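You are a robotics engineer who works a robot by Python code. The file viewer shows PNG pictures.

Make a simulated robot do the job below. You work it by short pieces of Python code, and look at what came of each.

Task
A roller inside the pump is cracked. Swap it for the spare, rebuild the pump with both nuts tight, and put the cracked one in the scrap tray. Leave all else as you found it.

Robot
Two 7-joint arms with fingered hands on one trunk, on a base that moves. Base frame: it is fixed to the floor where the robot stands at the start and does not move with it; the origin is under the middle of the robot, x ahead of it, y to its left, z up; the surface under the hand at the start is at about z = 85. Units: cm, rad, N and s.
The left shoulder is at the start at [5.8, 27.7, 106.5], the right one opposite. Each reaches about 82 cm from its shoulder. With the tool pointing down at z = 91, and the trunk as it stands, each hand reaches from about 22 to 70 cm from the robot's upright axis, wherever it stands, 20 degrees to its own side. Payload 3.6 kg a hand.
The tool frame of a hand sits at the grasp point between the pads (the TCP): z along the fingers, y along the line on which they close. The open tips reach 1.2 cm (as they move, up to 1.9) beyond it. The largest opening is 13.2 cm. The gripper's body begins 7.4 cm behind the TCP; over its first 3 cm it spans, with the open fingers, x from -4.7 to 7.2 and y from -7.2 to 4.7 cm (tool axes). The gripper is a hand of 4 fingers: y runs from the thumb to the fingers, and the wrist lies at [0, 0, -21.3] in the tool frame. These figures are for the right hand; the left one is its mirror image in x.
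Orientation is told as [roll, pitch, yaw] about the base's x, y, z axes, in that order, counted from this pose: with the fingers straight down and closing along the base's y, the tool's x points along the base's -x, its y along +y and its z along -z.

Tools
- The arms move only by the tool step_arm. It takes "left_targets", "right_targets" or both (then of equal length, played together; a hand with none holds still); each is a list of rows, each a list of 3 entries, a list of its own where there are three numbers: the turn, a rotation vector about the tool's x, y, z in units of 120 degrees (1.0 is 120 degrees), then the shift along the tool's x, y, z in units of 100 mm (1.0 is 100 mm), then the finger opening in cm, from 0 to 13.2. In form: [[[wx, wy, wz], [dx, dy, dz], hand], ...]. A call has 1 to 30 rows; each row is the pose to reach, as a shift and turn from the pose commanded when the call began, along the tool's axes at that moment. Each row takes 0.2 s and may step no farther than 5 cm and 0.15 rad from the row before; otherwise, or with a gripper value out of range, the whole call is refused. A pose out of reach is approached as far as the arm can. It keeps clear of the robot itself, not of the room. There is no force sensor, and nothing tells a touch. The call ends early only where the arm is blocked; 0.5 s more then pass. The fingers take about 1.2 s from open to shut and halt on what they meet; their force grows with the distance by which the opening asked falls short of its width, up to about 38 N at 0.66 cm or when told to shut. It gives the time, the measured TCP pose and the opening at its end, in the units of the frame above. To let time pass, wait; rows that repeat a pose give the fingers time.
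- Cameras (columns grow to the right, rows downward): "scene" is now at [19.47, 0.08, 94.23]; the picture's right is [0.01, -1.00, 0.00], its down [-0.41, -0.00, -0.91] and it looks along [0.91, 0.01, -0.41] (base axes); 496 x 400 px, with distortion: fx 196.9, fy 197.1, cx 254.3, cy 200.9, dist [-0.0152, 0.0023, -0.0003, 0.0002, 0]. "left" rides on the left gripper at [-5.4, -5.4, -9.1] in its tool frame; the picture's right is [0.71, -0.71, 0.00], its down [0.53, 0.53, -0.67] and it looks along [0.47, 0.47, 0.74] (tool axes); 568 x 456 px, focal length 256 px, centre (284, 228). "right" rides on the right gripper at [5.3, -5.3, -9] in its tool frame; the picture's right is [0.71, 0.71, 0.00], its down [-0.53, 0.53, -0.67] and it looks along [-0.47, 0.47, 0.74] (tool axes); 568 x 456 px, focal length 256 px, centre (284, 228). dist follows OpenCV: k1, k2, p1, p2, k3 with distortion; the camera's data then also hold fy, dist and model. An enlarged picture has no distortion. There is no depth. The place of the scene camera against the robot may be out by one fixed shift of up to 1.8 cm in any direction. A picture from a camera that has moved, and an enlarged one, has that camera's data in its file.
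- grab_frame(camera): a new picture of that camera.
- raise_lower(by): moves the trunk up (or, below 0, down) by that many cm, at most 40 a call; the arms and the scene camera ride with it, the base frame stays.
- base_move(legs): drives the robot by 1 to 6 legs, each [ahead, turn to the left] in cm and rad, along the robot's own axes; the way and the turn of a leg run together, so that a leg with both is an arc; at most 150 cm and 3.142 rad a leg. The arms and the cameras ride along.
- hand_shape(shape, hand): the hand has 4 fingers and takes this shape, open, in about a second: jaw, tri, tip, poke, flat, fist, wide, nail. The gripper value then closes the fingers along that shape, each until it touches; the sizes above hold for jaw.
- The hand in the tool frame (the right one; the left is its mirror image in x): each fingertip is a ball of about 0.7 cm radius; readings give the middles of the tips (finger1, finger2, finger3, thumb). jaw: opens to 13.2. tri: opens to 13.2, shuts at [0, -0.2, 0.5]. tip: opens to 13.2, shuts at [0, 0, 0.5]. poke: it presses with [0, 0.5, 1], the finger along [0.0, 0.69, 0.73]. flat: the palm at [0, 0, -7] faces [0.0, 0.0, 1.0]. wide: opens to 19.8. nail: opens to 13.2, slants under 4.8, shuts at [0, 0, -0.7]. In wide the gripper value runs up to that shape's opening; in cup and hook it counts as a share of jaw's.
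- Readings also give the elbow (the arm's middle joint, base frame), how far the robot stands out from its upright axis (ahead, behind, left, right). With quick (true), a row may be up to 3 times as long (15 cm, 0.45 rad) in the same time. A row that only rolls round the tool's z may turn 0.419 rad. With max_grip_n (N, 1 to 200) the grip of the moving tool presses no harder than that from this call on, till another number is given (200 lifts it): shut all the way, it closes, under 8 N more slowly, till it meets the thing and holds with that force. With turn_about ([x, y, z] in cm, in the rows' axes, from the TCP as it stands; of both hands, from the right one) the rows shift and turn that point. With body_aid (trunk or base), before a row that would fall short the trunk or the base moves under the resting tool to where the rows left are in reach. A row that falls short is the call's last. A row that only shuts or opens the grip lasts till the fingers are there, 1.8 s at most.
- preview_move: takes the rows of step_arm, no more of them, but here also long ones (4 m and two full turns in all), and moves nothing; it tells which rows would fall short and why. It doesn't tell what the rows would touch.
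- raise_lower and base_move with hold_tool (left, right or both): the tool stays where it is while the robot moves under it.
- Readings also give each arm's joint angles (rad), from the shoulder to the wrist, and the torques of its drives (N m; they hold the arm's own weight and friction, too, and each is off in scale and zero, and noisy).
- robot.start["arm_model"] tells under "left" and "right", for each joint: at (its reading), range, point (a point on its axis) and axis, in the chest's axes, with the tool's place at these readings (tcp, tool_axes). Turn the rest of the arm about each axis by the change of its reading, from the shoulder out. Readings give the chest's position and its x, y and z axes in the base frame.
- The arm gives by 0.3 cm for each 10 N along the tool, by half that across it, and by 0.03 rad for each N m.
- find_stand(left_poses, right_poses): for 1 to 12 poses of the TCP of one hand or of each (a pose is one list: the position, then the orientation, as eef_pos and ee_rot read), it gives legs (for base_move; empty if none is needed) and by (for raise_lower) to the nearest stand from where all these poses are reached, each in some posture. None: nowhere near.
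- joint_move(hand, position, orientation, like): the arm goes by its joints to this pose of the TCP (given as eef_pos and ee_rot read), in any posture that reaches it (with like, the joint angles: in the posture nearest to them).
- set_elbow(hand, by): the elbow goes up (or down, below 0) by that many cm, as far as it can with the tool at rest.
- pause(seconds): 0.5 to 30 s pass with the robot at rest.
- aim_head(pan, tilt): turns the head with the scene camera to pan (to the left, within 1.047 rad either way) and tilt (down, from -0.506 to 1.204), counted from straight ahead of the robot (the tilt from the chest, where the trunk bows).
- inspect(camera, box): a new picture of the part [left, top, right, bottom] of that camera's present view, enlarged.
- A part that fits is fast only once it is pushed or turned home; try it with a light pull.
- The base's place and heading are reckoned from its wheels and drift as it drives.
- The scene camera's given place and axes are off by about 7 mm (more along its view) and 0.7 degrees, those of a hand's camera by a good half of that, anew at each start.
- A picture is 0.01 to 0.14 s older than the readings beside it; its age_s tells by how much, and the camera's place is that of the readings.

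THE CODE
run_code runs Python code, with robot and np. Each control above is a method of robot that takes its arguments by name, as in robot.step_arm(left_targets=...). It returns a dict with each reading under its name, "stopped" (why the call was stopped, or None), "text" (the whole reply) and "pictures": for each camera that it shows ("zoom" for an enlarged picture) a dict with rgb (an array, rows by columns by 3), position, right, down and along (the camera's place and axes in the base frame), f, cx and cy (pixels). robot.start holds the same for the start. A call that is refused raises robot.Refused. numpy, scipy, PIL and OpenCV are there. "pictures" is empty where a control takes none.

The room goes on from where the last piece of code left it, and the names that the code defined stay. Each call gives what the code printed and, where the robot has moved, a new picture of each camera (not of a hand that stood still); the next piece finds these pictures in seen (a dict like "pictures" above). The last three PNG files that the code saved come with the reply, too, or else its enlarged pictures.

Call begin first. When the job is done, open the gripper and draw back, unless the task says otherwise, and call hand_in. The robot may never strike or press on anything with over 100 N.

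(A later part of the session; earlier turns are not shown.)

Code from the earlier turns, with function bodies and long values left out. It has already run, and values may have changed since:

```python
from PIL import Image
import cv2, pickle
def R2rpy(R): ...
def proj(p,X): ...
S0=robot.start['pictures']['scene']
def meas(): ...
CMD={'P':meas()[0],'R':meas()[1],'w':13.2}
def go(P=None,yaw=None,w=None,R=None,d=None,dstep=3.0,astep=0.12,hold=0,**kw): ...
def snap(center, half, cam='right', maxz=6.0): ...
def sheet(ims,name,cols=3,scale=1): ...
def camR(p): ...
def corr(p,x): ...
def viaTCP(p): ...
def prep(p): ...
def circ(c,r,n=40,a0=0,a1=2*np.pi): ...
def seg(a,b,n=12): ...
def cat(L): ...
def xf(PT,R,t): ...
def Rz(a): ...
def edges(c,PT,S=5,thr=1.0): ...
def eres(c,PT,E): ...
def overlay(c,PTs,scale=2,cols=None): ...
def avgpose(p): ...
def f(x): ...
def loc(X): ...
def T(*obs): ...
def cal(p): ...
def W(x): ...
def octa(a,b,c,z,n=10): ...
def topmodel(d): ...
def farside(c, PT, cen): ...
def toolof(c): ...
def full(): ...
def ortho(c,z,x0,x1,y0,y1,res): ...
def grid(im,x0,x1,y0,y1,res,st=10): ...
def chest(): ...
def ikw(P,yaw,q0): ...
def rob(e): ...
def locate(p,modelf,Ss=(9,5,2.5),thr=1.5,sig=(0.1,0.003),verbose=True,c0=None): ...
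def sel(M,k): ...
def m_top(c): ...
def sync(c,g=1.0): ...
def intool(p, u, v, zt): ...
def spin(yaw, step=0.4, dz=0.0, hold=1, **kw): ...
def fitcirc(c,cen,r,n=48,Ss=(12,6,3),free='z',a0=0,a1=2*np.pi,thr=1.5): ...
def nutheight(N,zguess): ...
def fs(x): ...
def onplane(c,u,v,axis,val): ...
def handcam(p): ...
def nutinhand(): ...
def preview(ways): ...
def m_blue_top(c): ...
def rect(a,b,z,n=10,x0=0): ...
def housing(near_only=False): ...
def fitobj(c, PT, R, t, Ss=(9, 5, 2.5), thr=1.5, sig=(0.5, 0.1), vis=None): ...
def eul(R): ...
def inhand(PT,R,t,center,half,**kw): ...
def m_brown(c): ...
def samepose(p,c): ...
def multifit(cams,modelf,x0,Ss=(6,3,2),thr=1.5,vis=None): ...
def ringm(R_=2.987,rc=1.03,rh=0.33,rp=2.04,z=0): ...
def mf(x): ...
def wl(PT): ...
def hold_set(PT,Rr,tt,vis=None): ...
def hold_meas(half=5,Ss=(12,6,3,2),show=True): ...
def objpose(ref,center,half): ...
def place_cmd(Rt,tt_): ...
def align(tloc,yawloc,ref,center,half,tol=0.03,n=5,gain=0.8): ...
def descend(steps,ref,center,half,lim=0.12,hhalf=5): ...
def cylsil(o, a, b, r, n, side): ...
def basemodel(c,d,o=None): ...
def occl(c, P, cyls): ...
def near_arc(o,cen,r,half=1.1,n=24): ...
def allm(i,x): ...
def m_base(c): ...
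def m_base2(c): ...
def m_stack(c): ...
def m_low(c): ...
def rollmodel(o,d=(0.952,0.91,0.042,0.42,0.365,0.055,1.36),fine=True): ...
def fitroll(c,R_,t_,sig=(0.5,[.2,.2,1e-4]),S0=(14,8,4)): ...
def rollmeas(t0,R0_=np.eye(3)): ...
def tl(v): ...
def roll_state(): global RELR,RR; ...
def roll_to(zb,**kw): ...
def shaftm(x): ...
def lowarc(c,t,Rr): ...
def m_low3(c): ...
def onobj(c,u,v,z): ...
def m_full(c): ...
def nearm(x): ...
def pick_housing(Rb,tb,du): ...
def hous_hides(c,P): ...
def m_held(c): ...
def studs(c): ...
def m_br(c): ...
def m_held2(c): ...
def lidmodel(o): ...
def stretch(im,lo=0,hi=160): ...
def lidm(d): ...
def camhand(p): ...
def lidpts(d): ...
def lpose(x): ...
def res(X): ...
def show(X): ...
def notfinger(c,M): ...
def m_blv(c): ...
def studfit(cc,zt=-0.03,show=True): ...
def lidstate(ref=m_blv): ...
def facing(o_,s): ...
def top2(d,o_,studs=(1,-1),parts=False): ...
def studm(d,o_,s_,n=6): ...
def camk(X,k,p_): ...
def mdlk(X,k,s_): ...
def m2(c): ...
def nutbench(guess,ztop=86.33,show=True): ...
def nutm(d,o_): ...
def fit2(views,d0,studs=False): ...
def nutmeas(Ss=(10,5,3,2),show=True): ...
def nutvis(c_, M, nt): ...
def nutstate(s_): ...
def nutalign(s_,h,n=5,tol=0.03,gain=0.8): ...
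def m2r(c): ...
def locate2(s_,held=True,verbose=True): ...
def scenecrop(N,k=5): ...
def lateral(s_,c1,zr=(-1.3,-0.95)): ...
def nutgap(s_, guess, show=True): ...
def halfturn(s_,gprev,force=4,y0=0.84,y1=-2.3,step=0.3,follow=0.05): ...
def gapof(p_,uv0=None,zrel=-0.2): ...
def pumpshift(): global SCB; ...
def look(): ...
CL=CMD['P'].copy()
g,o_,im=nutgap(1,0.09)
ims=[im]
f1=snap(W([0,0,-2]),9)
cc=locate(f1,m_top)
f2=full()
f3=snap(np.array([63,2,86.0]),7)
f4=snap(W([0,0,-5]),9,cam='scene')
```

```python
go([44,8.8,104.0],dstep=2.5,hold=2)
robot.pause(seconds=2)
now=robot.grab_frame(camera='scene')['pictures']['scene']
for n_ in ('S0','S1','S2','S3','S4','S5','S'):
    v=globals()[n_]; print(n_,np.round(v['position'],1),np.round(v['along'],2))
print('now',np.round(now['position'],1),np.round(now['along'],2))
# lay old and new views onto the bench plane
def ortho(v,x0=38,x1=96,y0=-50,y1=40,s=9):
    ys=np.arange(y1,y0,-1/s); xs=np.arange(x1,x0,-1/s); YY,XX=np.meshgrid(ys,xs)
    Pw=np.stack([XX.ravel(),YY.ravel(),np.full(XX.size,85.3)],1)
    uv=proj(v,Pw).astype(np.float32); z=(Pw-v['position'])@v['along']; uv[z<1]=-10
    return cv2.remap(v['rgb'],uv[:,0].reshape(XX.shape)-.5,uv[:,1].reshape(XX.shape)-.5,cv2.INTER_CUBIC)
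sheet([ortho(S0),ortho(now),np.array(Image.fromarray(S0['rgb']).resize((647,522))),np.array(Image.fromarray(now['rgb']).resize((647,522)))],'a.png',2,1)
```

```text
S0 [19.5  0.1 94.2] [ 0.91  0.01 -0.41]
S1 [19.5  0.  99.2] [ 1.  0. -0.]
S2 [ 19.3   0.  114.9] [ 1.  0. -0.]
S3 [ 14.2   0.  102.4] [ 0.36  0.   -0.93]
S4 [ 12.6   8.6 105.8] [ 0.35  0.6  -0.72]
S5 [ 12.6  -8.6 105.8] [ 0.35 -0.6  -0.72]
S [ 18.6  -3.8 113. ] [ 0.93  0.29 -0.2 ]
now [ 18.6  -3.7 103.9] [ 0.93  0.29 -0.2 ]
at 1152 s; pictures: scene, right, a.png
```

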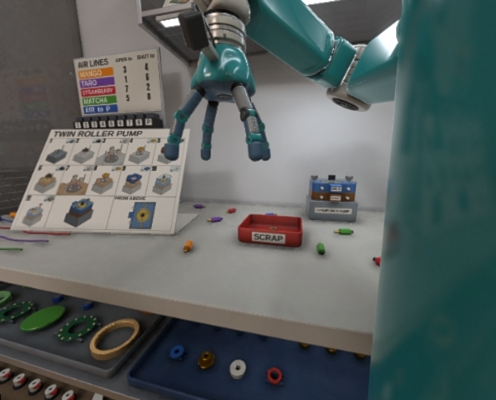

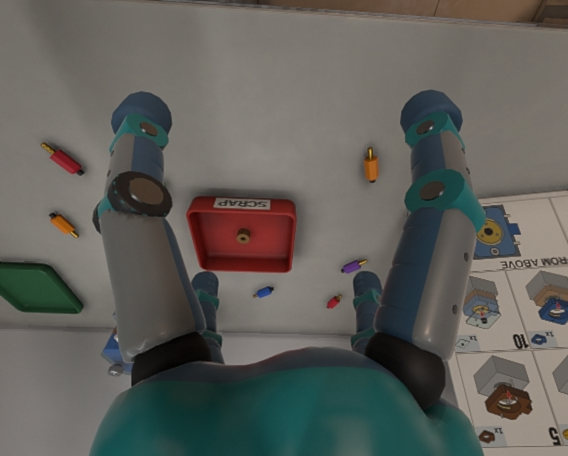

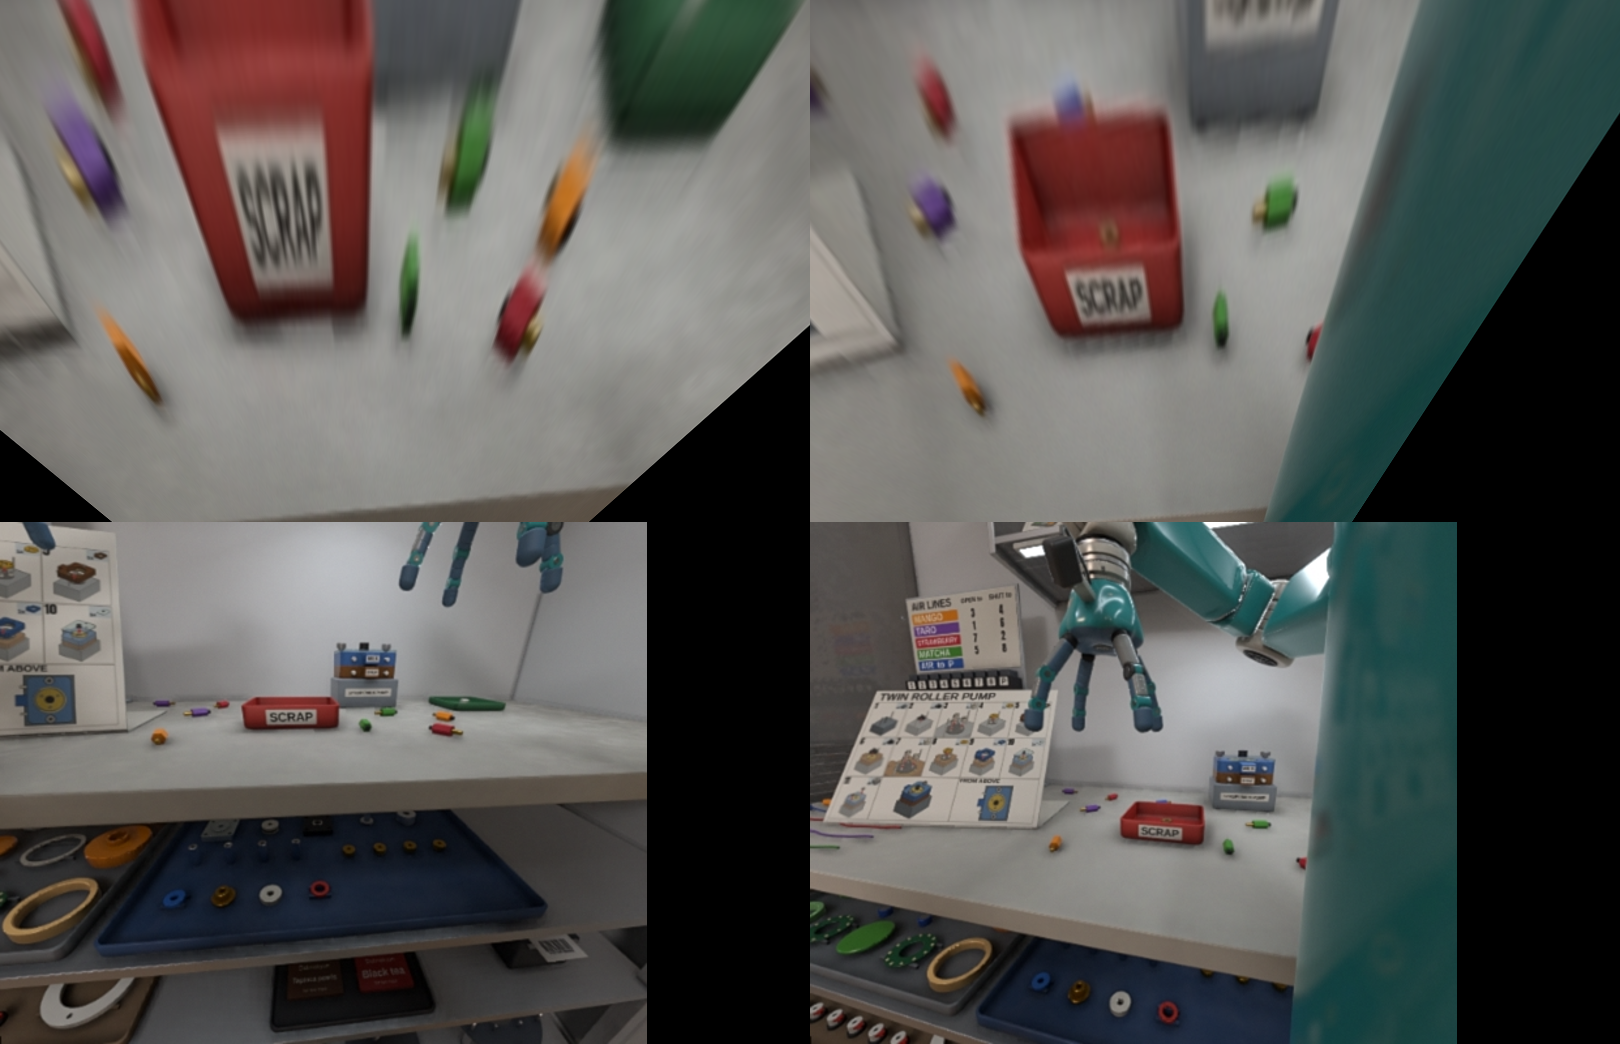

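Request:
hand_in()

```text
Handed in.
```

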